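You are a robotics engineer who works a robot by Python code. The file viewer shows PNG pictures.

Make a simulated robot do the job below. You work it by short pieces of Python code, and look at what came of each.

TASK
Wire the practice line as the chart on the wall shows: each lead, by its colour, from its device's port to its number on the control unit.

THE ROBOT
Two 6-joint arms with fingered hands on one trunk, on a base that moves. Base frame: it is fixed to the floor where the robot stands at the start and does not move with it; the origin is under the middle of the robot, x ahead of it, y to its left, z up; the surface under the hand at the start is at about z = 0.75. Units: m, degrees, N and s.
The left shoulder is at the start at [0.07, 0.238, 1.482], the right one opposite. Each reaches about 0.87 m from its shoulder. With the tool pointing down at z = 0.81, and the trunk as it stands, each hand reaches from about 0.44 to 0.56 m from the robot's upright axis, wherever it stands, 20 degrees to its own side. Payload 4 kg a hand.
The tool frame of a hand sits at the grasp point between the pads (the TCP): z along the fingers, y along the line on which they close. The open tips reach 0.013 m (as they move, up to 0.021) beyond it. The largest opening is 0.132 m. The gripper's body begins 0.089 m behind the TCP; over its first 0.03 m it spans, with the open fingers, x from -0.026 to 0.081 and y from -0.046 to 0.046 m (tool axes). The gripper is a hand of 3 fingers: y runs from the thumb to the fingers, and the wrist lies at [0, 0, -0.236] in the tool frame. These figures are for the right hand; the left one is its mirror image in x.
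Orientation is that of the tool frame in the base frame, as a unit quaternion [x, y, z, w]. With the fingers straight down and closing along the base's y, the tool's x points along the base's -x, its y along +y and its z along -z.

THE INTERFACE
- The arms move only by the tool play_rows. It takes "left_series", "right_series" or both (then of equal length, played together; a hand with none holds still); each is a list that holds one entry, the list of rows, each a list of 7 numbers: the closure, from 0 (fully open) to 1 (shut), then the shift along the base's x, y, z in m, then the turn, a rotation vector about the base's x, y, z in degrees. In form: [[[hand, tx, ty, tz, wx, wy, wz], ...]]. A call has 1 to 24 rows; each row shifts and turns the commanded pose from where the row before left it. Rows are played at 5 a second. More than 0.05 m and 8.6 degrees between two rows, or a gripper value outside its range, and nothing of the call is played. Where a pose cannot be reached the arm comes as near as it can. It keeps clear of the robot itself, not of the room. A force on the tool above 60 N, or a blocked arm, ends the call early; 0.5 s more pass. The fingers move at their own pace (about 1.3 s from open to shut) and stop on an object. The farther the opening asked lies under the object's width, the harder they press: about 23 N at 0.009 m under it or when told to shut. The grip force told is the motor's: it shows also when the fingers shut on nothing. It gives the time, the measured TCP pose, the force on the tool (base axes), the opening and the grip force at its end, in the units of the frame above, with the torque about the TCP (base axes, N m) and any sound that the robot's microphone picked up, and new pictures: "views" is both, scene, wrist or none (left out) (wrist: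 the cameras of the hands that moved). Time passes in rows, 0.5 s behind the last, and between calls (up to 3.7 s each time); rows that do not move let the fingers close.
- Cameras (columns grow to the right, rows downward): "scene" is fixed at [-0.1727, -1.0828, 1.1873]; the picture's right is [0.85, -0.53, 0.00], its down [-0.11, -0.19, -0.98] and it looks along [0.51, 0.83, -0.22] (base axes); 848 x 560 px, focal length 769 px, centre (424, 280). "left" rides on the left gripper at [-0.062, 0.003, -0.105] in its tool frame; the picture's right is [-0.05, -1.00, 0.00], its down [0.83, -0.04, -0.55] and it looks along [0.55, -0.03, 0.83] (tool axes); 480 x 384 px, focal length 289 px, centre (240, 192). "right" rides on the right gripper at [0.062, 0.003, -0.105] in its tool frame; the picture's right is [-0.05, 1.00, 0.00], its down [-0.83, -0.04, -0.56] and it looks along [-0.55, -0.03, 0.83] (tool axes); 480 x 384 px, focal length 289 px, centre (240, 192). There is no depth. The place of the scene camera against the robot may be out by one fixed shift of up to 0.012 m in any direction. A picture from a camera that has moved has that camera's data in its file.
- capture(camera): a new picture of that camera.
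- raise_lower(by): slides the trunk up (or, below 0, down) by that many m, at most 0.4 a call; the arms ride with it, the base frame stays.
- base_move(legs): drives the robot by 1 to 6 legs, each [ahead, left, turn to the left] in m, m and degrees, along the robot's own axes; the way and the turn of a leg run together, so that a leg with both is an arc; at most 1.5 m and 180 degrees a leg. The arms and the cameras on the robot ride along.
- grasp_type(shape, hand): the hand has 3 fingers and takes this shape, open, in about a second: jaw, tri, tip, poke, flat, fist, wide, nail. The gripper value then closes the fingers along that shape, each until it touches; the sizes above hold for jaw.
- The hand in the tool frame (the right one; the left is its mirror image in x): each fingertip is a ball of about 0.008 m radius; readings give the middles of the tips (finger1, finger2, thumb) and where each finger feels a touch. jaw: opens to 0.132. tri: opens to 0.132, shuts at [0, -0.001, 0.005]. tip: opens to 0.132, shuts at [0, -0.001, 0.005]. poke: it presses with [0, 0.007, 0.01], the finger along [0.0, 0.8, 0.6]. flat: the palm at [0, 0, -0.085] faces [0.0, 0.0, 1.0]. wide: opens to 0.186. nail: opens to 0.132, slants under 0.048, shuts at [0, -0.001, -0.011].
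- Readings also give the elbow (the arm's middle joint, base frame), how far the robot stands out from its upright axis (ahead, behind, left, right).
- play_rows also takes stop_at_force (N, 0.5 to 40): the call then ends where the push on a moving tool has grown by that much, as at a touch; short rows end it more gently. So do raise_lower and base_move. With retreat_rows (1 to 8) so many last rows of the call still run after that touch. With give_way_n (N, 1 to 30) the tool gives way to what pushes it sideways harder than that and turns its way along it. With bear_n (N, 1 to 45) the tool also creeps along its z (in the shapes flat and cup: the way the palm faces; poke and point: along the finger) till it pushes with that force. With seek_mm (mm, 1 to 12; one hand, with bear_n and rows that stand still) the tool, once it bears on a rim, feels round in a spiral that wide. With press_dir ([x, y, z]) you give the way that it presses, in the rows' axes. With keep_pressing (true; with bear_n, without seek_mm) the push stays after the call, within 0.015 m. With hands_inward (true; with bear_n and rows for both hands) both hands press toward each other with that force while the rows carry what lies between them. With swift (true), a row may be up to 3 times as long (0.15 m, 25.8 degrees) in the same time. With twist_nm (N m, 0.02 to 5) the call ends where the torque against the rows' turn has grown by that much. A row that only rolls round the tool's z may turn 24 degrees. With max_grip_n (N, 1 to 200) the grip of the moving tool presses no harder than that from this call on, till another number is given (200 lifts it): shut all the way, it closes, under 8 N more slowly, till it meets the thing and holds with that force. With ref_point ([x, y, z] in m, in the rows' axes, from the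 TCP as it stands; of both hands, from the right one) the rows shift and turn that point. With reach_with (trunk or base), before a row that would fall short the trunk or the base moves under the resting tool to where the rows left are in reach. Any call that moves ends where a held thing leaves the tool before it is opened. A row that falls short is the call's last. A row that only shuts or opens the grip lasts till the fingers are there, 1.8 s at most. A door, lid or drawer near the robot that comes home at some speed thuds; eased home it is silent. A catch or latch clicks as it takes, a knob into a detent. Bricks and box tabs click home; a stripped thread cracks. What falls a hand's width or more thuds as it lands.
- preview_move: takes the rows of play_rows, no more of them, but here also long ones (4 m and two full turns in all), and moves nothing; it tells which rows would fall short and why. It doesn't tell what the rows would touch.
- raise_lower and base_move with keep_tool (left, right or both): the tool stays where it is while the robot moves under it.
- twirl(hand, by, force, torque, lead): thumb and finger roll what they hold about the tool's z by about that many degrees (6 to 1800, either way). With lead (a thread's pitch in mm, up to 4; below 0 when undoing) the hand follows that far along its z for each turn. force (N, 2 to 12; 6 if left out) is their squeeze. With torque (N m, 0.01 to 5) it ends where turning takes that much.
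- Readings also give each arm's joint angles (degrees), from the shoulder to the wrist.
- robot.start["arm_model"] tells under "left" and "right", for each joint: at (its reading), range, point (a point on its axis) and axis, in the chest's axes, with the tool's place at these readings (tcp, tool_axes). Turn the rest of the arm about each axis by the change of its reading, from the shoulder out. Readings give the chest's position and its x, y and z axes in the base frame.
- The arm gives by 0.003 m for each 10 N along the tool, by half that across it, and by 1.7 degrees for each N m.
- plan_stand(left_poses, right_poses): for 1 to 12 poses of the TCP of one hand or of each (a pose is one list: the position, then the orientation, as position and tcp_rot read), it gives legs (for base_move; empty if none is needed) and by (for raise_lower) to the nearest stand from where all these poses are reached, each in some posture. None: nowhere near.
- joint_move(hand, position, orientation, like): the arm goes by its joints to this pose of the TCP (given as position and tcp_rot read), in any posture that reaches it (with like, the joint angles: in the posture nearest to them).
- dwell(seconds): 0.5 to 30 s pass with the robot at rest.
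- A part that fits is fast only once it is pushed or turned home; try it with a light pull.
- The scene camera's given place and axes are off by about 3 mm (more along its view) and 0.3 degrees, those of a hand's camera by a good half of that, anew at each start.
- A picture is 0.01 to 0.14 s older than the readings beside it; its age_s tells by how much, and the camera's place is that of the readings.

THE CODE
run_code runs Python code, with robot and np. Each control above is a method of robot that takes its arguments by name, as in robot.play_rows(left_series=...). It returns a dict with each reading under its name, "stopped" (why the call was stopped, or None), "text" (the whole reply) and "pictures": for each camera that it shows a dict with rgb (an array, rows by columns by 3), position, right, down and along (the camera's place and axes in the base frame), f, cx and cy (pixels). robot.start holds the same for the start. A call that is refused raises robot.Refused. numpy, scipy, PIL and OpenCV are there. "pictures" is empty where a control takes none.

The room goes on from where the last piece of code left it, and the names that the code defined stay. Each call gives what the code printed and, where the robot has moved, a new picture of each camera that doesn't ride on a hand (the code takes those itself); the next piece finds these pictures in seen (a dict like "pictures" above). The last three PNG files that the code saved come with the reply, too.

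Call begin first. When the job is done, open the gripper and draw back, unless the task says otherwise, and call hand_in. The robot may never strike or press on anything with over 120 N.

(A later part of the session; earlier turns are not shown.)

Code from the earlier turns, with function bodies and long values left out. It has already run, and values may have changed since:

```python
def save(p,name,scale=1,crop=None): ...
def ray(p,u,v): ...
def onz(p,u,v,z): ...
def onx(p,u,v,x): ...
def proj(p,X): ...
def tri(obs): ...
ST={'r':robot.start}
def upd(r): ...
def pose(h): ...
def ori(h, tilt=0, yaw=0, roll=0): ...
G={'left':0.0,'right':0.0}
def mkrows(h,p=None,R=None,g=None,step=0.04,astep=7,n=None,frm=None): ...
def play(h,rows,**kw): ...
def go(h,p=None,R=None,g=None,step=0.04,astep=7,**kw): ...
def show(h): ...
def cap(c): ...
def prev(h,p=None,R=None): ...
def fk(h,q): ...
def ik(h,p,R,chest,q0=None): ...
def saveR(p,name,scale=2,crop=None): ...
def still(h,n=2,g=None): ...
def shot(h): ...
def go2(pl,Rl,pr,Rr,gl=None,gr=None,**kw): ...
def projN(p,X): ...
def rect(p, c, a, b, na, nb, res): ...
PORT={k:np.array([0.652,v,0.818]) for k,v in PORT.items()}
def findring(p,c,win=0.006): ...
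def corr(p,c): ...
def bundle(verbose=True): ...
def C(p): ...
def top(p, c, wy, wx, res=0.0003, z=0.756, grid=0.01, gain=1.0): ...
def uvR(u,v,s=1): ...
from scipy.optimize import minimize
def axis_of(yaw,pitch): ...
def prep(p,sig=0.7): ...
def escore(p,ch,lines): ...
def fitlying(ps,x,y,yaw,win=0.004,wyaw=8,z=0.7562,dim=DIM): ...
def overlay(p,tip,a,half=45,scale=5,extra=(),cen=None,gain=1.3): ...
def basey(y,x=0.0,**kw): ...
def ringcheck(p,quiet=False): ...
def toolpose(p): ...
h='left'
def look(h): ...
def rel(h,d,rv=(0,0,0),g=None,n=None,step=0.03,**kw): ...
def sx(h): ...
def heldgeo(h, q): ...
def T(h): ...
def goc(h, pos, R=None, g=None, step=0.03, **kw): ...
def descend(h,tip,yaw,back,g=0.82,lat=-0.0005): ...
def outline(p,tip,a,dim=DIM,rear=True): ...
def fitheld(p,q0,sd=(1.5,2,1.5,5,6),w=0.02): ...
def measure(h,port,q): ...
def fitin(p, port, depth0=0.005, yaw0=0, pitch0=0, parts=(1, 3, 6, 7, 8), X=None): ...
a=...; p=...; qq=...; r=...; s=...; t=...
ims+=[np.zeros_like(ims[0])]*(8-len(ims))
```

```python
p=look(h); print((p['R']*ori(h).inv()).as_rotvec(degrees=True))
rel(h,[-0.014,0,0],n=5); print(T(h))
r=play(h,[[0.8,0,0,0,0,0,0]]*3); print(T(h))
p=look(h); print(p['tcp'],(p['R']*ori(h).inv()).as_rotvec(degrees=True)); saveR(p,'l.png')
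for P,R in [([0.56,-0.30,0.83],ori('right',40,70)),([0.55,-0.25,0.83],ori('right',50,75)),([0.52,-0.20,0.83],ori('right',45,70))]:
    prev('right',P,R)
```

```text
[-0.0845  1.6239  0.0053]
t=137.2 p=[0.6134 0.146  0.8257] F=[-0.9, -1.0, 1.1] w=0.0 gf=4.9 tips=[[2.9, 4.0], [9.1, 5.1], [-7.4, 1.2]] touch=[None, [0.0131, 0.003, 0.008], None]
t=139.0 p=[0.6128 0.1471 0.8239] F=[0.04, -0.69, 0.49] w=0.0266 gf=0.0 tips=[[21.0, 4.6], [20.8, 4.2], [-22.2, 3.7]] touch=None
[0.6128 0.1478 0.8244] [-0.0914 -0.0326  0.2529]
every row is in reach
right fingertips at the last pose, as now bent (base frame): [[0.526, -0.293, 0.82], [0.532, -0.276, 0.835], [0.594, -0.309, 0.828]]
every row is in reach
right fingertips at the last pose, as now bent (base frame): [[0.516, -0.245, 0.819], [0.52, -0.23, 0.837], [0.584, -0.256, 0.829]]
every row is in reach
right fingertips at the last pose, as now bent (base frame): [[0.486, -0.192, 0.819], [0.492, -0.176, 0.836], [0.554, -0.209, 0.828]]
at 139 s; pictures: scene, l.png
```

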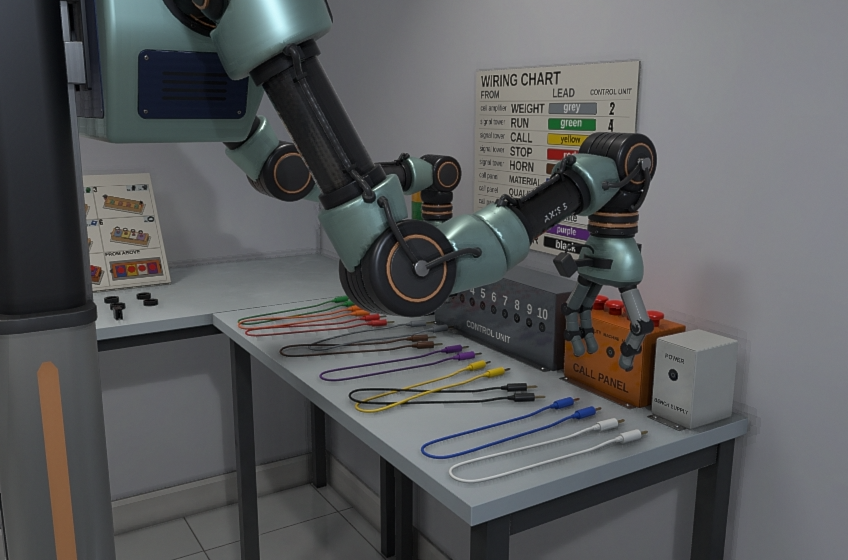

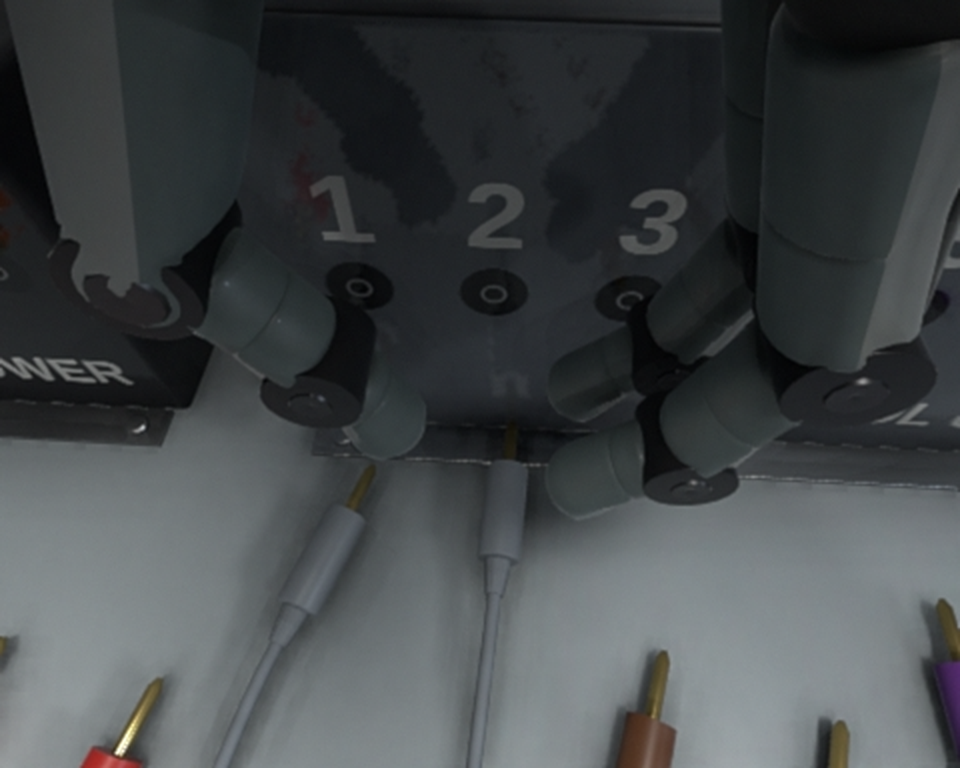

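```python
def hover(h,tip,yaw,back=0.033,z=0.80,g=0.8):
    c=np.array(tip)-axis_of(yaw,0)*back
    goc(h,[c[0],c[1],z],ori(h,0,yaw),g=g); still(h,1)
    p=look(h); t,y,s=fitlying([p],tip[0],tip[1],yaw); print('hover fit',t,round(y,1),round(s,2))
    return p,t,y
def grab(h,f=5,press=4):
    play(h,[[G[h],0,0,0,0,0,0]]*2,bear_n=press)
    play(h,[[1.0,0,0,0,0,0,0]]*3,bear_n=press,max_grip_n=f); print(T(h))
p=look(h); save(top(p,[0.60,0.14],0.2,0.12,0.0002,gain=1.6),'a.png')
print(fitlying([p],0.645,0.139,-2,win=0.006))
```

```text
(array([0.6507, 0.141 , 0.7562]), np.float64(-2.783318709046036), np.float64(3.4890544414520264))
at 139 s; pictures: a.png
```

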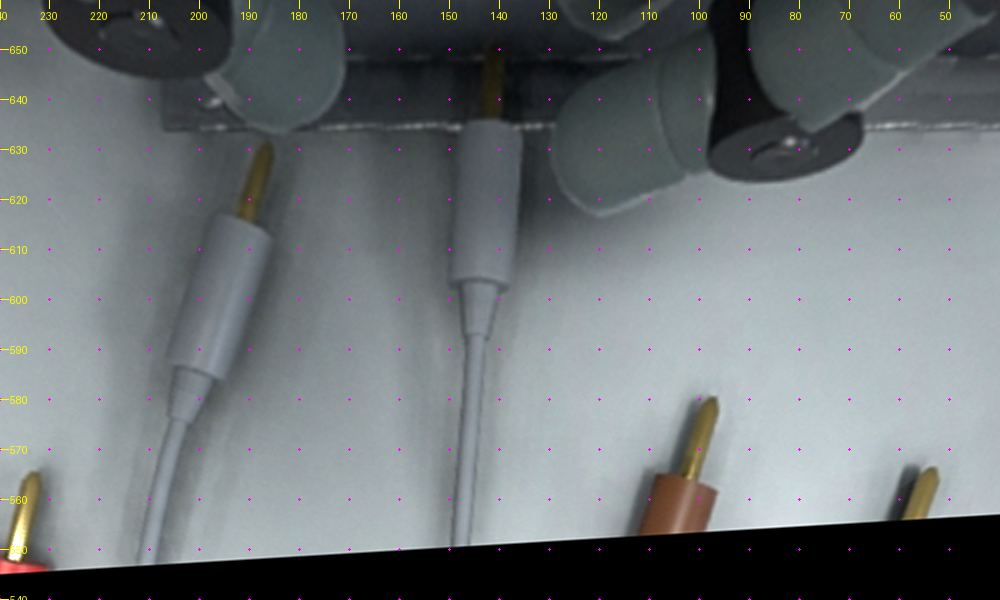

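```python
p,tip,yaw=hover(h,[0.650,0.141,0.756],-2.8,back=0.035)
descend(h,tip,yaw,0.0345,lat=-0.002)
grab(h)
rel(h,[0,0,0.003],n=1); rel(h,[-0.006,-0.027,0],n=6); print(T(h))
rel(h,[0,0,-0.002],n=1); play(h,[[0.82,0,0,0,0,0,0]]*2)
rel(h,[0,0,0.04],n=3)
r=upd(robot.grasp_type(shape='nail',hand=h)); G[h]=0
play(h,[[0.82,0,0,0,0,0,0]]*2); print(T(h))
p=look(h); saveR(p,'l.png'); print(p['tcp']); print(fitlying([p],0.644,0.114,-3,win=0.005))
```

```text
hover fit [0.6498 0.1392 0.7562] -3.1 3.6
fit [0.6518 0.1399 0.7562] -3.4 3.49 corr [1.625  2.1803 0.    ] [ 0.0272 -0.253  -0.2386]
STOPPED stopped in row 6 (left hand): the force on the tool changed by as much as was asked; the commanded pose now lies on the row's line, as far along as the tool got
t=145.7 p=[0.6178 0.1418 0.7653] F=[-0.29, 1.68, 4.95] w=0.0064 gf=5.0 tips=[[12.5, 6.4], [11.8, 4.8], [-14.1, 5.2]] touch=[[-13.0, 6.7, 9.9], [11.0, 5.1, 8.4], [-2.5, -13.9, 13.6]]
t=148.1 p=[0.6104 0.1133 0.7646] F=[-0.3, -0.2, 0.7] w=0.0072 gf=5.1 tips=[[12.1, 5.1], [10.6, 6.2], [-13.0, 3.9]] touch=[[-12.7, 6.2, 8.5], [10.6, 5.6, 8.2], [-0.4, -5.9, 7.0]]
t=155.1 p=[0.6109 0.1111 0.8048] F=[0.03, 0.02, 0.09] w=0.0241 gf=0.0 tips=[[19.6, -10.5], [19.3, -10.1], [-20.6, -12.5]] touch=None
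[0.6127 0.1116 0.804 ]
(array([0.6463, 0.1111, 0.7562]), np.float64(-6.263479986931314), np.float64(3.3529229164123535))
at 155 s; pictures: scene, l.png
```

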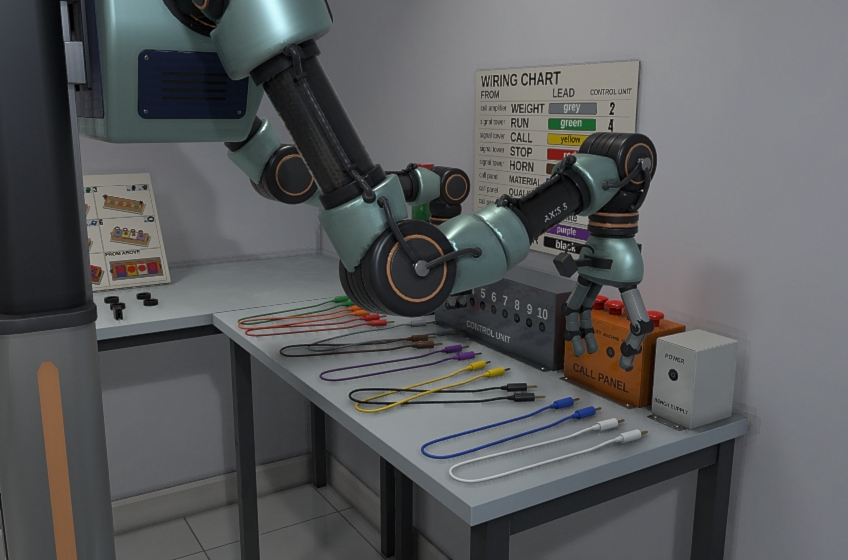

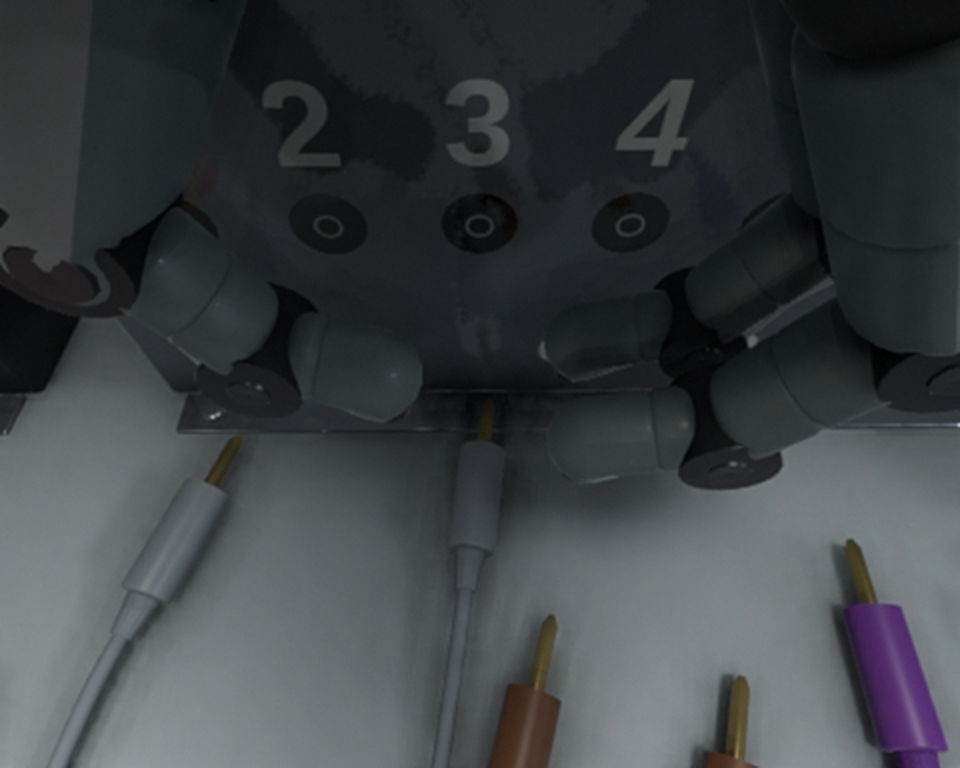

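```python
tip=np.array([0.6455,0.1111,0.7562]); yaw=-5.5
c=tip-axis_of(yaw,0)*0.0345
goc(h,[c[0],c[1]-0.0015,0.762],ori(h,0,yaw),step=0.012); still(h,1)
p=look(h); t2,y2,s=fitlying([p],*tip[:2],yaw,win=0.003,wyaw=4); e=p['R'].inv().apply(t2-axis_of(y2,0)*0.0345-p['tcp']); print(t2,y2,s,e,p['tcp'])
e[2]=0;e[1]+=0.002
rel(h,p['R'].apply(e)+[0,0,0.756-p['tcp'][2]],n=2)
r=rel(h,[0,0,-0.012],n=14,stop_at_force=2.0); print(T(h))
grab(h,5,3); p1=look(h)
rel(h,[0,0,0.012],n=3); print(T(h))
play(h,[[1,0,0,0,0,0,0]]*3,max_grip_n=20); print(T(h))
upd(robot.dwell(seconds=2)); print(T(h))
p=look(h); q,t,a,s=fitheld(p,[34,-2,-7,0,0],sd=(1.5,2,2,5,4)); print(q,s)
save(np.hstack([overlay(p1,t-[0,0,0.012],a,70,4,gain=2),overlay(p,t,a,70,4,gain=2)]),'a.png')
```

```text
[0.6456 0.1116 0.7562] -6.666977042782871 3.5945703983306885 [ 0.0007 -0.0015  0.0059] [0.6105 0.1141 0.7621]
STOPPED stopped in row 13 (left hand): the force on the tool changed by as much as was asked; the commanded pose now lies on the row's line, as far along as the tool got
t=160.5 p=[0.6107 0.1127 0.7473] F=[-0.1, 0.8, 1.0] w=0.0243 gf=0.0 tips=[[19.6, -10.5], [19.2, -10.8], [-20.6, -12.5]] touch=[None, [0.0121, 0.0184, -0.0028], [-0.0002, -0.0209, -0.0031]]
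t=162.2 p=[0.6109 0.1128 0.7476] F=[-0.17, -0.51, 3.16] w=0.0096 gf=4.8 tips=[[11.3, -11.0], [12.4, -11.0], [-14.9, -11.5]] touch=[[-11.2, 8.4, -5.8], [11.7, 8.6, -4.5], [-0.3, -8.5, -7.9]]
t=163.3 p=[0.611  0.1138 0.7583] F=[-0.4, 0.1, -0.3] w=0.009 gf=5.4 tips=[[11.6, -11.5], [11.5, -10.8], [-15.4, -12.3]] touch=[[-12.4, 5.5, -9.9], [11.2, 6.0, -10.1], [0.4, -8.1, -10.0]]
t=164.1 p=[0.6107 0.1138 0.7583] F=[0.03, -0.1, -0.04] w=0.0075 gf=19.6 tips=[[10.1, -12.6], [10.2, -11.2], [-13.2, -12.7]] touch=[[-12.3, 5.7, -11.4], [10.7, 5.5, -10.1], [0.6, -6.8, -10.9]]
t=166.2 p=[0.6108 0.1138 0.7584] F=[-0.12, 0.03, -0.13] w=0.0072 gf=20.7 tips=[[11.7, -10.9], [10.2, -11.2], [-13.2, -12.7]] touch=[[-11.8, 5.1, -10.3], [10.7, 4.2, -9.9], [0.0, -6.8, -10.6]]
[33.6475 -2.7742 -9.6134 -1.1236  1.3761] 3.6940930143704356
at 166 s; pictures: scene, a.png
```

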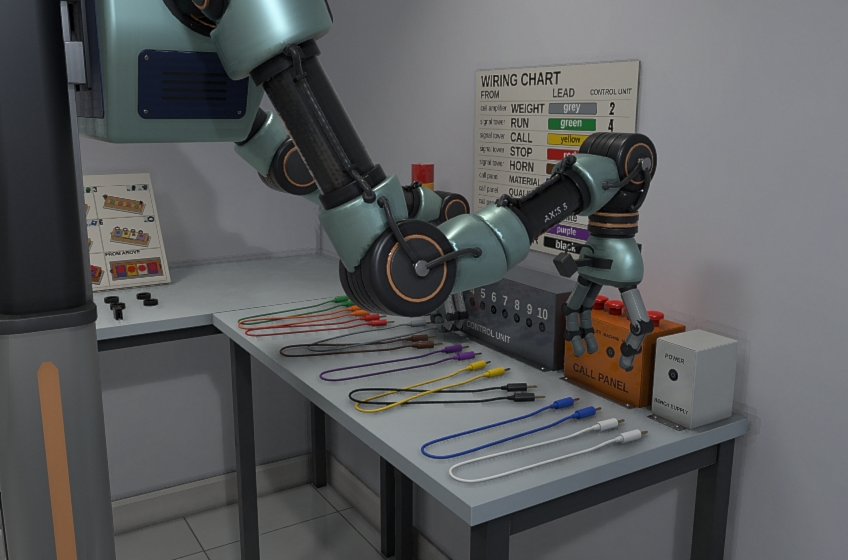

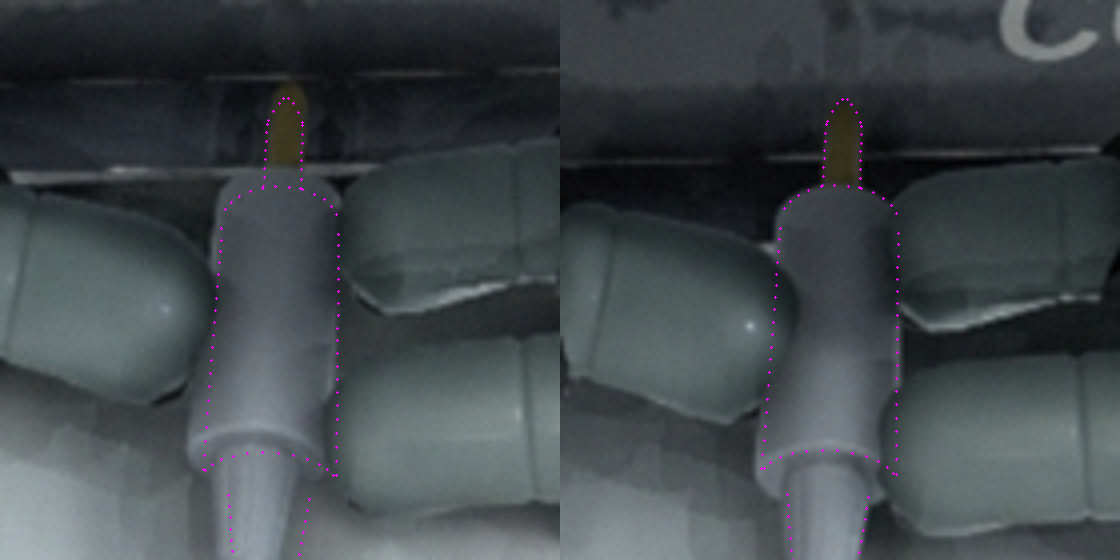

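```python
q0=np.array([33.7,-2.7,-9.3,-1,0])
def measure(h,port,q0,sd=(1.0,2,0.7,5,2.5)):
    p=look(h); q,t,a,s=fitheld(p,q0,sd=sd)
    X,sc=findring(C(p),PORT[port],0.004)
    if sc<0.6: X=PORT[port]; print('no ring',sc)
    return p,q,t,a,X,s,sc
rel(h,[-0.006,0,0.02],n=3)
goc(h,[0.650-0.0337-0.010,PORT['2'][1]-0.003,0.8107],ori(h,0,0),step=0.012); still(h,2)
p,q,t,a,X,s,sc=measure(h,'2',q0); print(q,(X-t)*1000,a,s,sc,T(h))
rel(h,X-t-[0.003,0,0],n=3); still(h,2)
p,q,t,a,X,s,sc=measure(h,'2',q0); print(q,(X-t)*1000,a,s,sc); ims=[overlay(p,t,a,60,3,gain=2,extra=[X])]
d=X-t; d[0]=0
rel(h,d,n=1); still(h,1)
for i in range(10):
    r=rel(h,[0.0025,0,0],n=2); r=still(h,2); print(T(h),r[h+'_torque'],r['text'].split('chest axes')[1].split('\n')[1:])
    p=look(h); q2,t,a,s=fitheld(p,q0); print('    ',p['tcp'],q2); ims.append(overlay(p,t,a,60,3,gain=2))
    if r['stopped'] or np.linalg.norm(r[h+'_mean force'])>9 or p['tcp'][0]>0.629: break
ims+=[np.zeros_like(ims[0])]*(12-len(ims))
save(np.vstack([np.hstack(ims[i:i+4]) for i in (0,4,8)]),'a.png',1)
```

```text
[34.1055 -3.0802 -9.6228 -0.7255 -0.91  ] [ 8.7258 -1.1753  0.1498] [ 0.9998  0.0101 -0.0181] 3.436487682592365 0.91118234 t=169.0 p=[0.6068 0.1466 0.8111] F=[-0.04, 0.22, 0.12] w=0.0072 gf=19.9 tips=[[11.7, -10.9], [10.2, -11.2], [-13.2, -12.7]] touch=[[-12.4, 5.3, -9.7], [11.1, 4.3, -10.6], [0.0, -6.9, -10.6]]
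[34.1496 -3.0693 -9.6767 -0.6996 -0.5912] [ 2.2179 -0.0396  1.4718] [ 0.9999  0.0102 -0.0118] 3.33494930871299 0.90113425
t=172.4 p=[0.6148 0.1431 0.8123] F=[0.33, 0.08, 0.22] w=0.0068 gf=19.5 tips=[[11.7, -10.9], [10.2, -11.2], [-13.2, -12.7]] touch=[[-12.4, 4.9, -10.6], [11.2, 6.1, -10.4], [0.2, -7.0, -10.8]] [0.0, 0.02, 0.01] []
     [0.6155 0.1439 0.8119] [34.6111 -2.8476 -9.2009 -1.7447  0.2575]
t=173.6 p=[0.6187 0.1447 0.8119] F=[0.13, 0.18, 0.46] w=0.0068 gf=20.0 tips=[[11.7, -10.9], [10.2, -11.2], [-13.2, -12.7]] touch=[[-12.1, 5.5, -10.2], [11.1, 4.3, -9.9], [0.1, -7.1, -11.3]] [0.03, 0.01, -0.04] []
     [0.618 0.145 0.812] [34.4219 -2.8277 -8.7302 -1.749   3.0898]
t=175.0 p=[0.6207 0.1434 0.812 ] F=[-0.64, -0.2, -0.76] w=0.0065 gf=20.4 tips=[[10.8, -12.0], [10.2, -11.2], [-13.1, -11.9]] touch=[[-12.6, 4.8, -9.6], [10.5, 4.8, -10.0], [0.2, -7.0, -11.4]] [0.02, 0.02, 0.04] []
     [0.6205 0.1433 0.8123] [33.8336 -2.8573 -8.9071 -1.8163  0.0003]
t=176.2 p=[0.6221 0.1436 0.8118] F=[-0.97, -0.06, -0.63] w=0.0064 gf=19.8 tips=[[10.8, -10.8], [10.2, -11.2], [-13.1, -11.9]] touch=[[-11.6, 5.2, -9.4], [10.7, 5.1, -9.8], [-0.4, -6.6, -11.3]] [0.01, -0.02, -0.01] []
     [0.6222 0.1439 0.811 ] [33.8619 -2.884  -9.4703 -1.9224 -3.2138]
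t=177.5 p=[0.623  0.143  0.8128] F=[-3.12, 0.07, -0.45] w=0.0063 gf=19.7 tips=[[10.8, -10.8], [10.2, -11.2], [-13.1, -11.9]] touch=[[-11.6, 5.4, -10.7], [11.5, 4.6, -8.3], [0.0, -7.1, -10.1]] [-0.04, -0.03, 0.04] []
     [0.6242 0.144  0.812 ] [34.1335 -2.9925 -8.0279 -2.2048  0.9966]
t=178.6 p=[0.6235 0.1447 0.8136] F=[-5.18, -0.02, 0.2] w=0.0063 gf=19.7 tips=[[9.5, -11.1], [10.2, -11.2], [-13.1, -11.9]] touch=[[-12.0, 4.6, -9.5], [11.3, 4.1, -9.2], [-0.2, -7.0, -10.5]] [-0.02, -0.07, -0.04] []
     [0.625  0.1439 0.8121] [33.7214 -3.0052 -8.3285 -1.7608  1.1321]
t=179.7 p=[0.6287 0.1446 0.8111] F=[-3.03, -0.19, 0.16] w=0.0061 gf=19.9 tips=[[9.7, -12.2], [8.2, -12.1], [-13.1, -11.9]] touch=[[-11.6, 3.8, -9.0], [10.4, 3.5, -8.8], [-0.4, -7.1, -10.3]] [-0.01, -0.01, 0.03] []
     [0.6291 0.1441 0.8115] [33.4556 -3.0917 -8.6286 -1.6593 -2.3563]
at 180 s; pictures: scene, a.png
```

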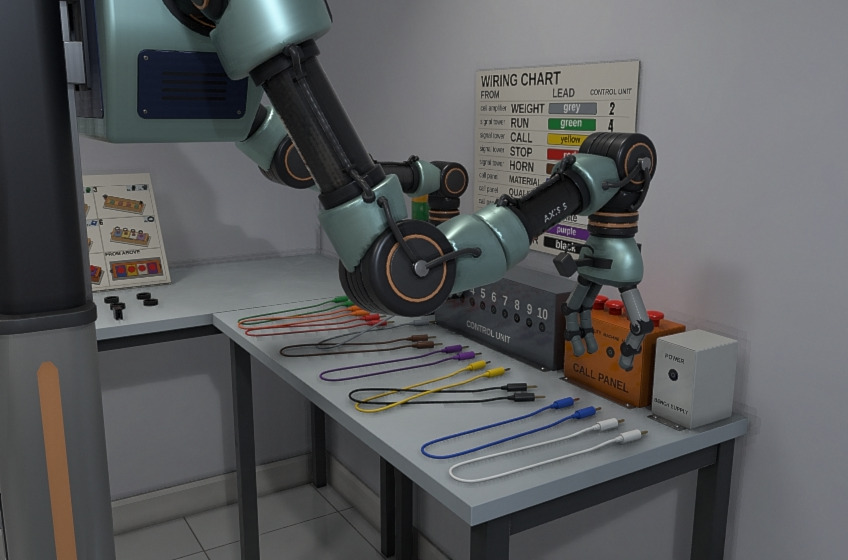

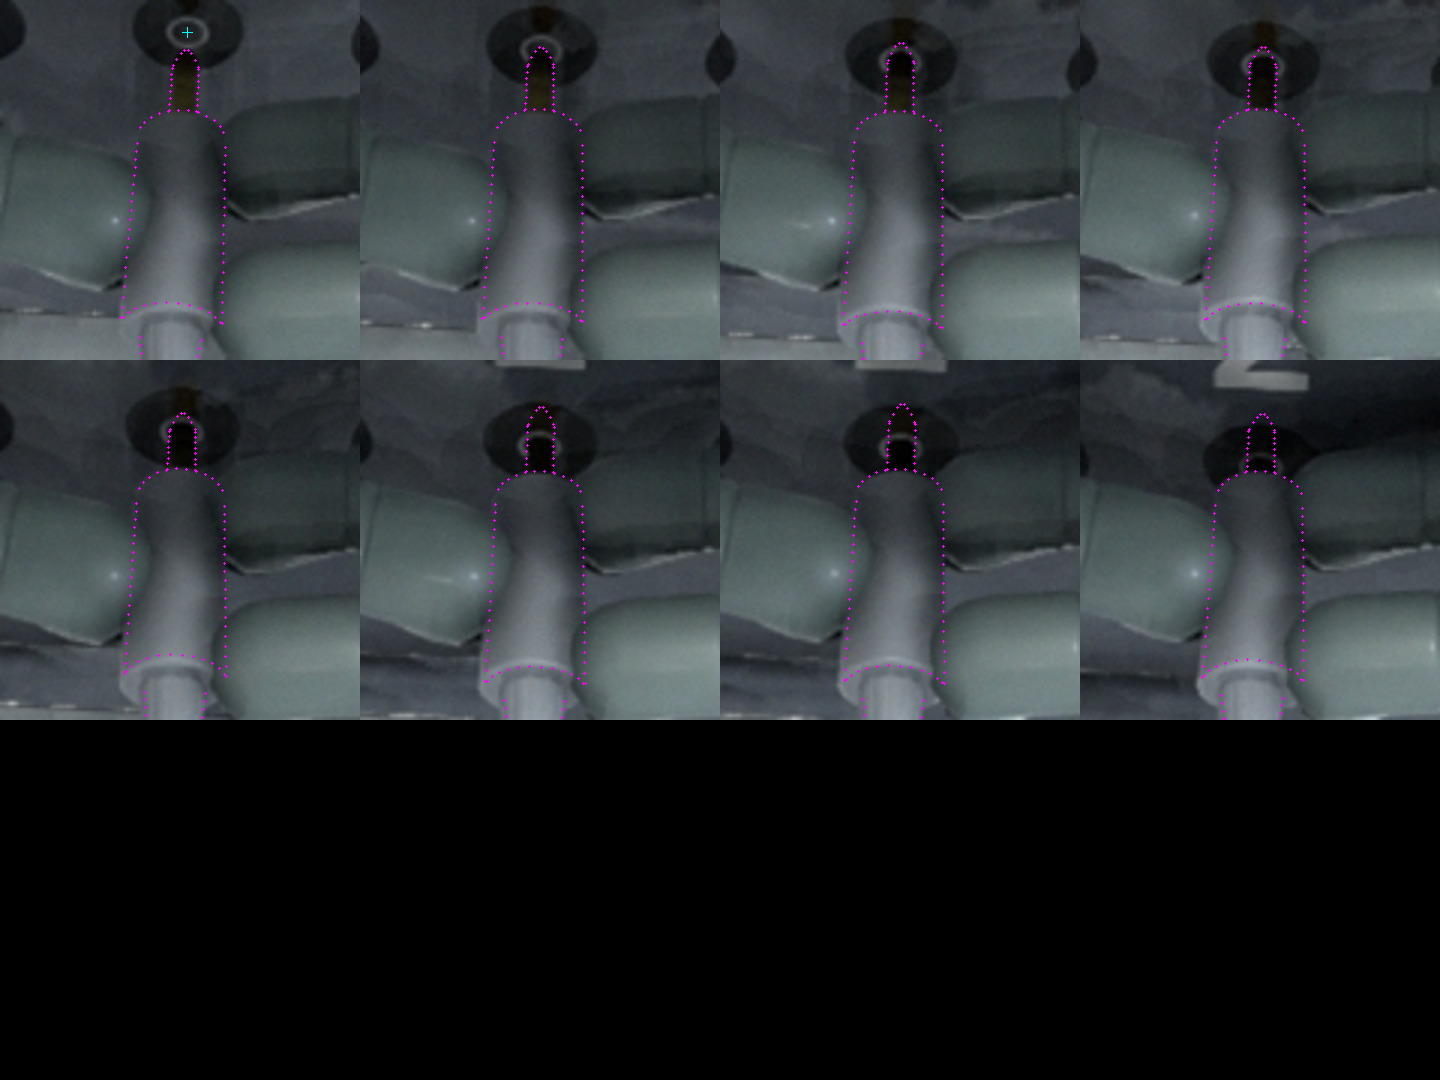

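```python
def snd(r):
    return [l for l in r['text'].split('\n') if 'sound' in l or 'click' in l or 'thud' in l or 'heard' in l]
play(h,[[0.84,-0.002,0,0,0,0,0],[0.84,0,0,0,0,0,0]]); print(T(h))
rel(h,[-0.007,0,-0.0007],n=3); still(h,1)
p=look(h); qq,t,a,s=fitin(p,'2',0.012,0,0,parts=(1,3,5,6,7,8)); print(qq,s,p['tcp']); ims=[overlay(p,t,a,60,3,gain=2)]
play(h,[[1,0,0,0,0,0,0]]*3,max_grip_n=20); print(T(h))
for i in range(7):
    r=rel(h,[0.002,0,0],n=2); s1=snd(r); r=still(h,2); print(T(h),s1,snd(r))
    p=look(h); qq,t,a,s=fitin(p,'2',0.015,0,0,parts=(5,6,7,8)); print('    ',p['tcp'],qq); ims.append(overlay(p,t,a,60,3,gain=2))
    if r['stopped'] or np.linalg.norm(r[h+'_mean force'])>10: break
ims+=[np.zeros_like(ims[0])]*(8-len(ims))
save(np.vstack([np.hstack(ims[i:i+4]) for i in (0,4)]),'a.png',1)
```

```text
t=180.6 p=[0.628  0.1442 0.8129] F=[-0.3, 0.2, -0.5] w=0.0147 gf=0.0 tips=[[16.6, -10.9], [15.1, -11.5], [-18.8, -12.2]] touch=None
[11.5338 -0.8093  2.6385] 3.091977119445801 [0.6208 0.1444 0.8106]
t=183.6 p=[0.6204 0.1429 0.811 ] F=[-0.41, -0.2, 0.1] w=0.0053 gf=13.8 tips=[[6.7, -12.0], [8.7, -10.6], [-14.2, -12.6]] touch=[[-6.9, 2.6, -9.3], [11.4, 4.2, -9.6], [0.0, -7.5, -9.9]]
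t=185.1 p=[0.6207 0.143  0.8113] F=[-4.49, -1.37, 1.28] w=0.0032 gf=20.0 tips=[[6.9, -11.0], [8.7, -10.6], [-12.7, -11.6]] touch=[[-7.4, 2.1, -7.2], [10.8, 2.4, -7.7], [-0.5, -7.5, -8.5]] [] []
     [0.6211 0.1442 0.811 ] [12.0675 -0.5789  3.5565]
t=186.1 p=[0.6205 0.1444 0.8127] F=[-7.27, -1.32, 1.87] w=0.0033 gf=20.2 tips=[[6.9, -11.0], [8.7, -10.6], [-12.7, -11.6]] touch=[[-7.4, 1.4, -7.5], [10.9, 3.1, -8.0], [0.3, -7.0, -8.6]] [] []
     [0.6212 0.1439 0.8109] [12.2482 -0.2881  4.2139]
t=187.2 p=[0.6218 0.1442 0.8122] F=[-10.75, -0.8, 1.53] w=0.0033 gf=19.9 tips=[[6.9, -11.0], [8.7, -10.6], [-12.7, -11.6]] touch=[[-7.9, 2.0, -6.8], [10.9, 2.9, -8.2], [0.1, -7.4, -7.9]] [] []
     [0.6225 0.1427 0.8113] [14.1354  7.1123  7.3362]
at 187 s; pictures: scene, a.png
```

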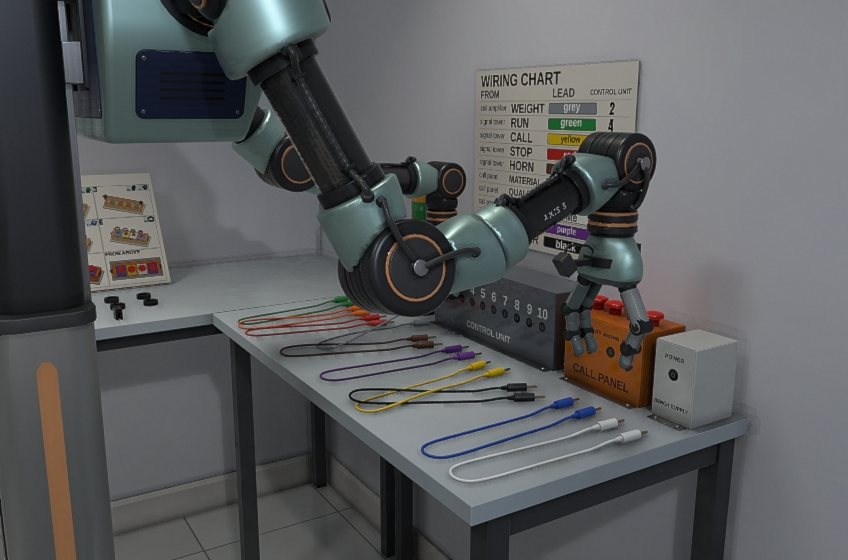

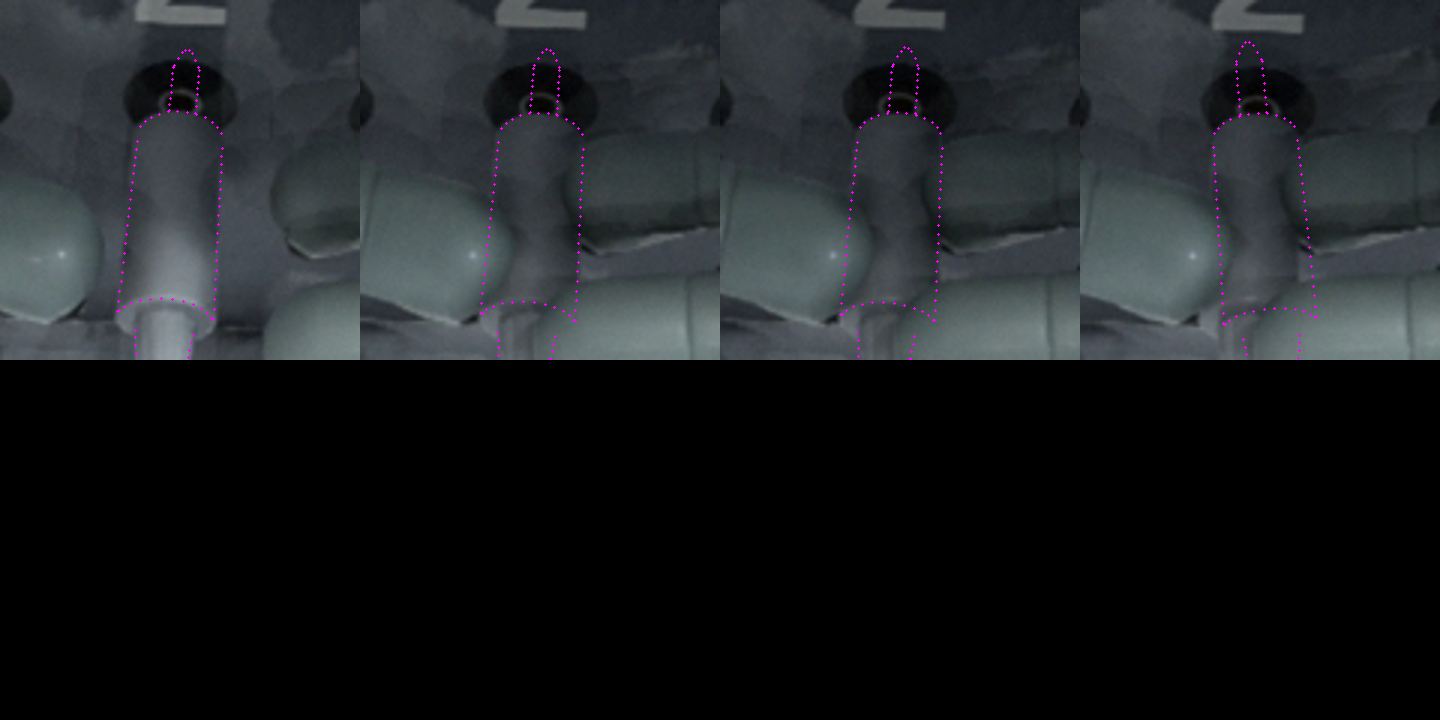

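```python
def F(h,n=3):
    r=still(h,n); return np.array(r[h+'_mean force'])
ims=[]
for i in range(8):
    f=F(h); p=look(h); qq,t,a,s=fitin(p,'2',0.015,0,2,parts=(5,6,7,8)); print(f,p['tcp'],qq,snd(ST['r']),ST['r'][h+'_torque']); ims.append(overlay(p,t,a,60,3,gain=2))
    d=np.array([np.clip((f[0]+12)*0.0005,-0.001,0.0015),np.clip(f[1]*0.0006,-0.001,0.001),np.clip(f[2]*0.0006,-0.001,0.001)])
    r=rel(h,d,n=1)
    if snd(r): print(snd(r))
    if p['tcp'][0]>0.628: break
ims+=[np.zeros_like(ims[0])]*(8-len(ims))
save(np.vstack([np.hstack(ims[i:i+4]) for i in (0,4)]),'a.png',1); print(T(h))
```

```text
[-11.12  -0.34   1.94] [0.6226 0.1427 0.8113] [13.3638  1.7652  2.7606] [] [0.01, -0.07, -0.04]
[-11.51  -0.48   1.51] [0.6228 0.1427 0.8113] [13.5722  1.7771  2.8315] [] [0.02, -0.06, -0.01]
[-9.97 -0.36 -0.03] [0.6222 0.1423 0.8126] [14.0287  7.8439  3.3927] [] [0.02, -0.05, 0.01]
[-9.99 -0.58 -0.51] [0.6225 0.1423 0.8127] [14.3396  7.7633  3.6192] [] [-0.01, -0.04, -0.02]
[-12.36  -0.21   1.71] [0.6249 0.1438 0.812 ] [16.2643 -0.2862  3.5394] [] [-0.01, -0.08, -0.01]
[-11.94   0.83   0.81] [0.625  0.1436 0.8122] [16.4084 -0.1167  3.5649] [] [0.0, -0.08, 0.0]
[-10.46  -0.32  -1.09] [0.6229 0.1434 0.8124] [14.4144  0.1497  3.2484] [] [-0.03, -0.01, 0.0]
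[-12.34   0.05   0.61] [0.6231 0.1434 0.8122] [14.3748  0.1591  2.7609] [] [0.02, -0.04, 0.01]
t=195.9 p=[0.6237 0.1426 0.8124] F=[-12.8, 0.2, 1.0] w=0.0028 gf=20.0 tips=[[6.9, -11.0], [7.6, -11.1], [-12.7, -11.6]] touch=[[-7.0, 1.7, -5.1], [9.3, 3.6, -7.3], [0.7, -7.7, -7.1]]
at 196 s; pictures: scene, a.png
```

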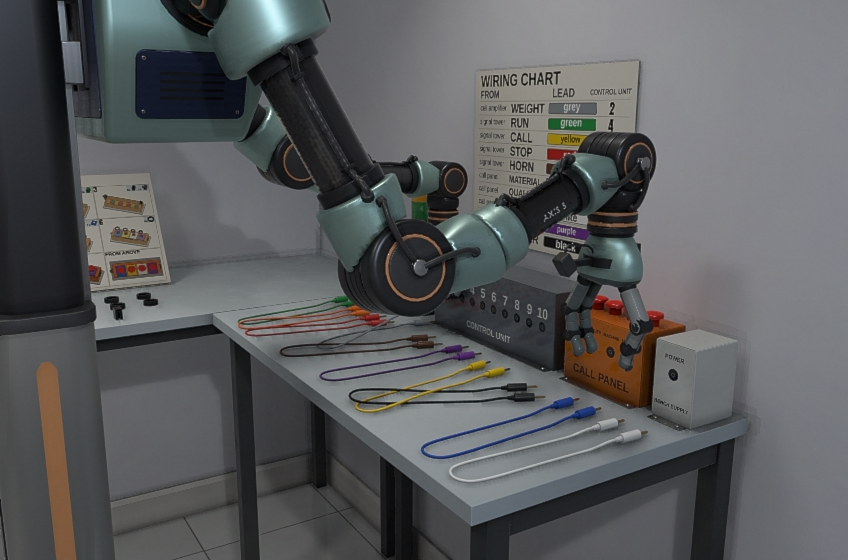

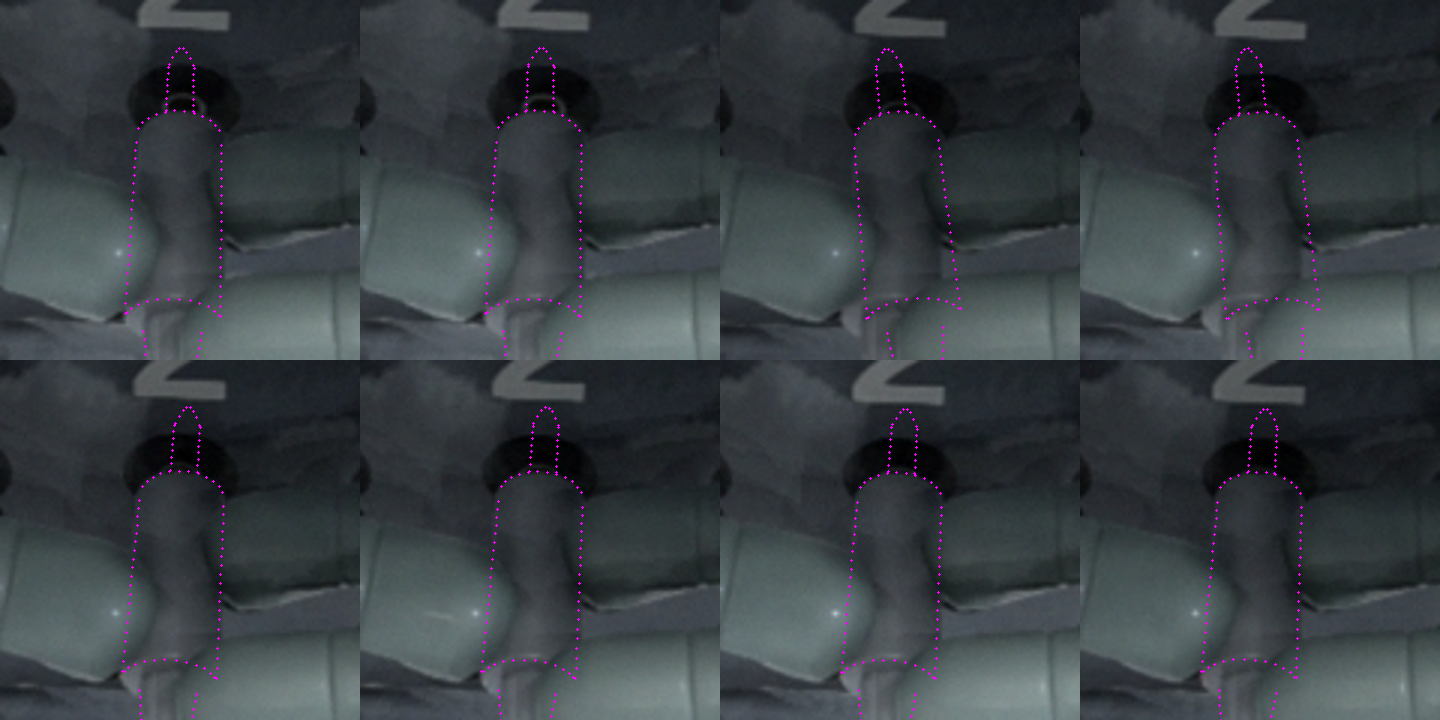

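```python
ims=[]
for i in range(8):
    f=F(h); p=look(h); qq,t,a,s=fitin(p,'2',0.016,0,2,parts=(5,6,7,8)); print(f,p['tcp'],qq,snd(ST['r']),ST['r'][h+'_torque']); ims.append(overlay(p,t,a,60,3,gain=2))
    if f[0]<-19 or p['tcp'][0]>0.6295: break
    d=np.array([0.0018,np.clip(f[1]*0.0004,-0.001,0.001),np.clip(f[2]*0.0004,-0.001,0.001)])
    r=rel(h,d,n=1)
    if snd(r): print(snd(r))
ims+=[np.zeros_like(ims[0])]*(8-len(ims))
save(np.vstack([np.hstack(ims[i:i+4]) for i in (0,4)]),'a.png',1); print(T(h))
```

```text
[-12.44   0.01   0.57] [0.6232 0.1434 0.8122] [14.425   0.4068  2.3076] [] [0.0, -0.06, -0.04]
['heard: snap']
[-8.5  -0.25 -1.88] [0.6263 0.1442 0.8123] [16.9897 -0.9831  0.9283] [] [-0.02, 0.01, -0.01]
[-11.47  -0.16   1.08] [0.6274 0.1434 0.8125] [18.5636  0.3643  2.6573] [] [0.0, -0.08, -0.02]
[-13.92  -1.52   1.69] [0.6274 0.1434 0.8124] [18.5599  0.2909  2.6882] [] [-0.02, -0.04, -0.05]
[-18.34   0.34   2.15] [0.628  0.1432 0.8121] [18.7871  0.8338  2.2175] [] [-0.02, -0.08, -0.03]
[-22.06   0.13   0.83] [0.6277 0.1432 0.8121] [18.2365  0.9715  1.122 ] [] [0.0, -0.11, -0.01]
t=202.9 p=[0.6279 0.1435 0.8136] F=[-22.06, 0.13, 0.83] w=0.0028 gf=19.9 tips=[[6.9, -11.0], [9.1, -10.4], [-12.7, -11.6]] touch=[[-7.5, 2.1, -5.1], [9.3, 3.4, -8.2], [0.8, -7.9, -7.1]]
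at 203 s; pictures: scene, a.png
```

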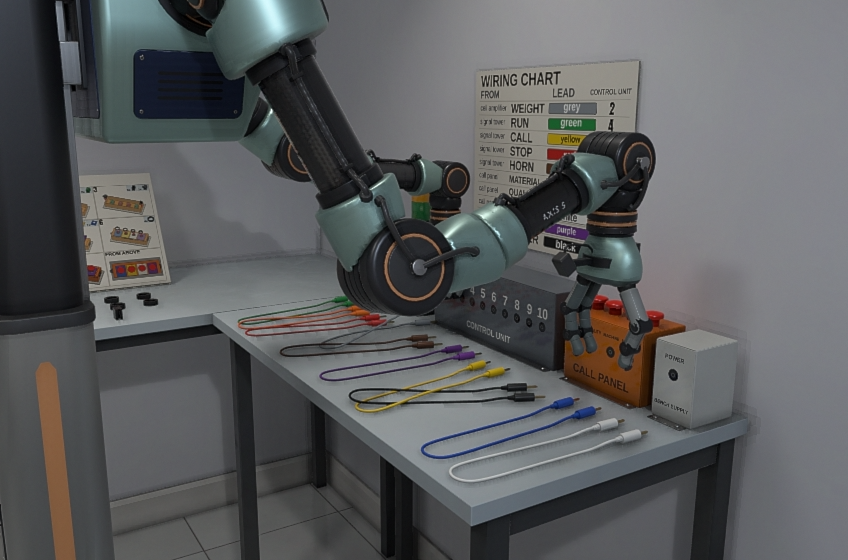

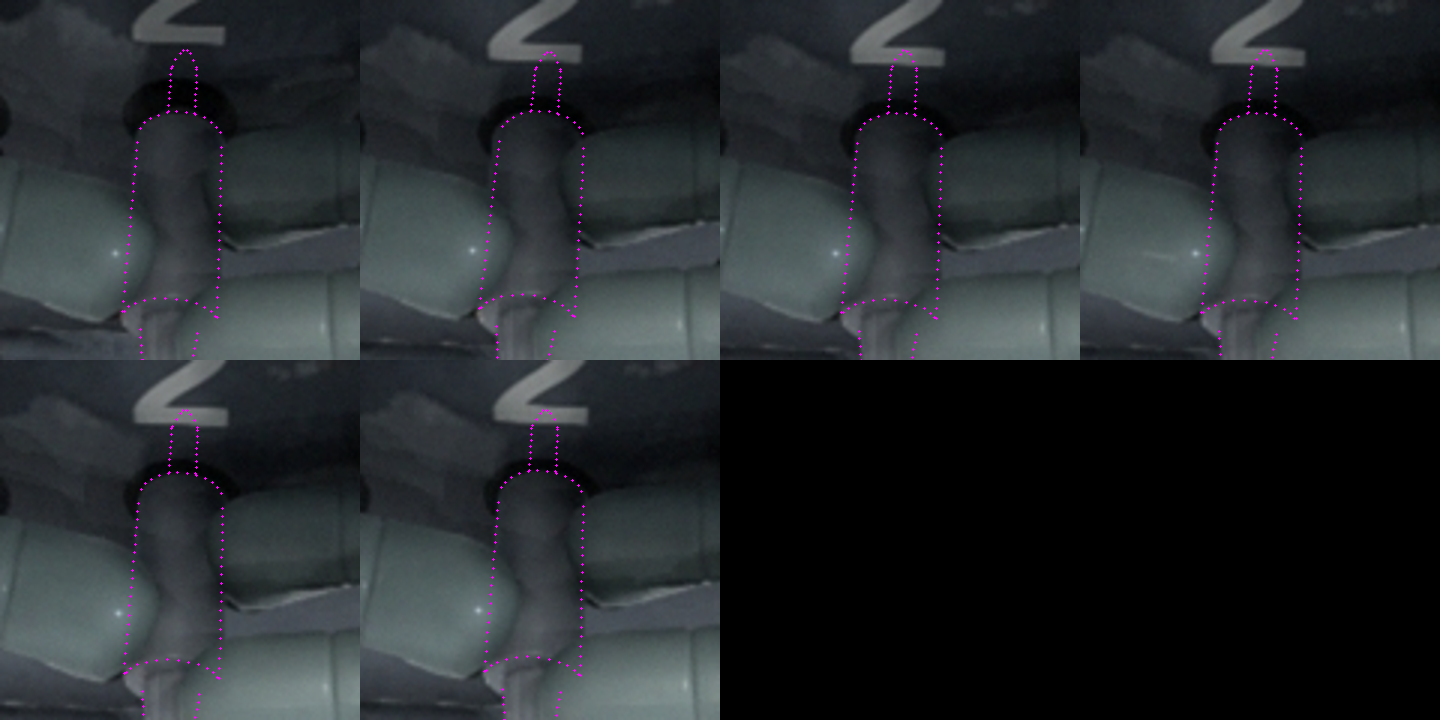

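```python
def unload(h,target=0.0,tol=0.8):
    for i in range(6):
        f=F(h,2)
        if abs(f[0]-target)<tol: break
        rel(h,[np.clip((f[0]-target)*0.0005,-0.006,0.006),np.clip(f[1]*0.0004,-0.001,0.001),np.clip(f[2]*0.0004,-0.001,0.001)],n=2)
    return f
print(unload(h,2.5),look(h)['tcp'],snd(ST['r'])); print(unload(h,0),look(h)['tcp'])
play(h,[[0.82,0,0,0,0,0,0]]*2); print(T(h))
rel(h,[-0.004,0,0.03],n=4)
rel(h,[-0.08,0,0.03]); still(h,1)
p=look(h); saveR(p,'l.png'); qq,t,a,s=fitin(p,'2',0.018,0,0,parts=(1,3,5,6,7,8)); print(qq,s)
```

```text
[ 2.23  1.69 -3.36] [0.6282 0.1436 0.8142] []
[ 0.7   0.67 -2.01] [0.6283 0.1435 0.8142]
t=208.7 p=[0.6267 0.142  0.8145] F=[0.15, 0.24, -0.58] w=0.0225 gf=0.1 tips=[[20.1, -11.5], [19.8, -10.5], [-21.1, -11.7]] touch=None
[21.2124  5.7215  5.5901] 3.304394483566284
at 211 s; pictures: scene, l.png
```

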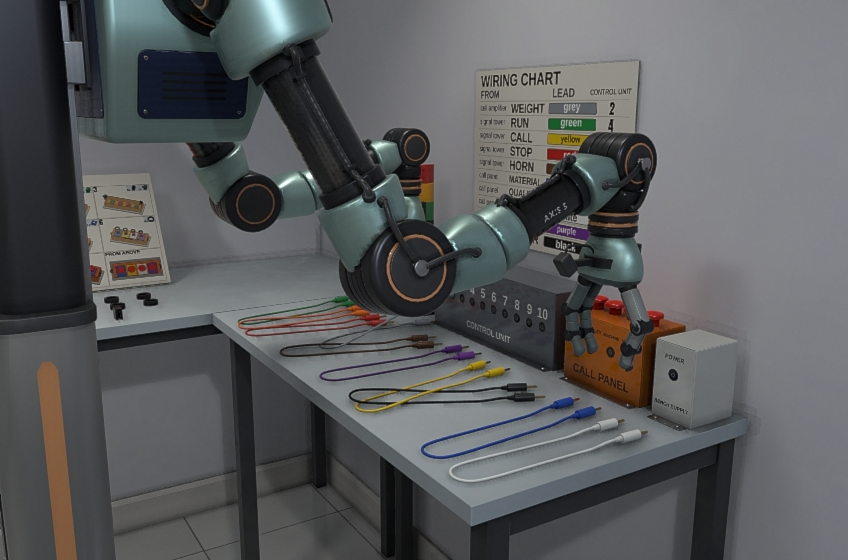

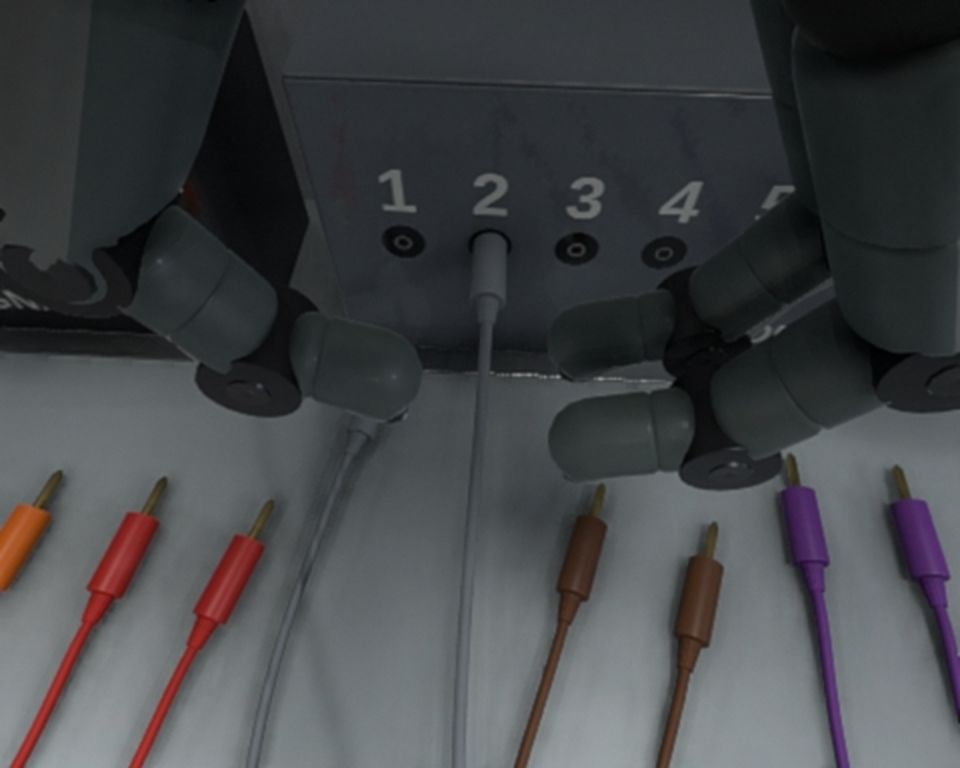

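```python
prev('right',[0.42,-0.80,0.98],ori('right',0,-40))
go('right',[0.50,-0.55,0.89],ori('right',0,-10))
go('right',[0.42,-0.80,0.98],ori('right',0,-40)); show('right'); print(ST['r']['right_elbow'])
p=look('right'); saveR(p,'r.png')
goc('left',[0.47,0.17,0.86],ori('left',-15,0),g=0.2); p=look('left'); save(top(p,[0.49,0.17],0.4,0.34,0.0005,grid=0.02,gain=1.4),'a.png')
s=cap('scene'); save(s,'s.png',3.5,(230,250,560,420))
```

```text
every row is in reach
right fingertips at the last pose, as now bent (base frame): [[0.432, -0.766, 0.976], [0.451, -0.782, 0.976], [0.397, -0.827, 0.977]]
right p [ 0.42   -0.8019  0.9798] F [0.3, 0.0, 0.4] T [-0.04, 0.01, 0.03] w 0.0532 gf 0.1 J [17.4, 66.5, 0.0, 64.6, 61.7, -96.2, -73.1]
[0.1366, -0.6507, 1.2007]
at 216 s; pictures: scene, r.png, a.png, s.png
```

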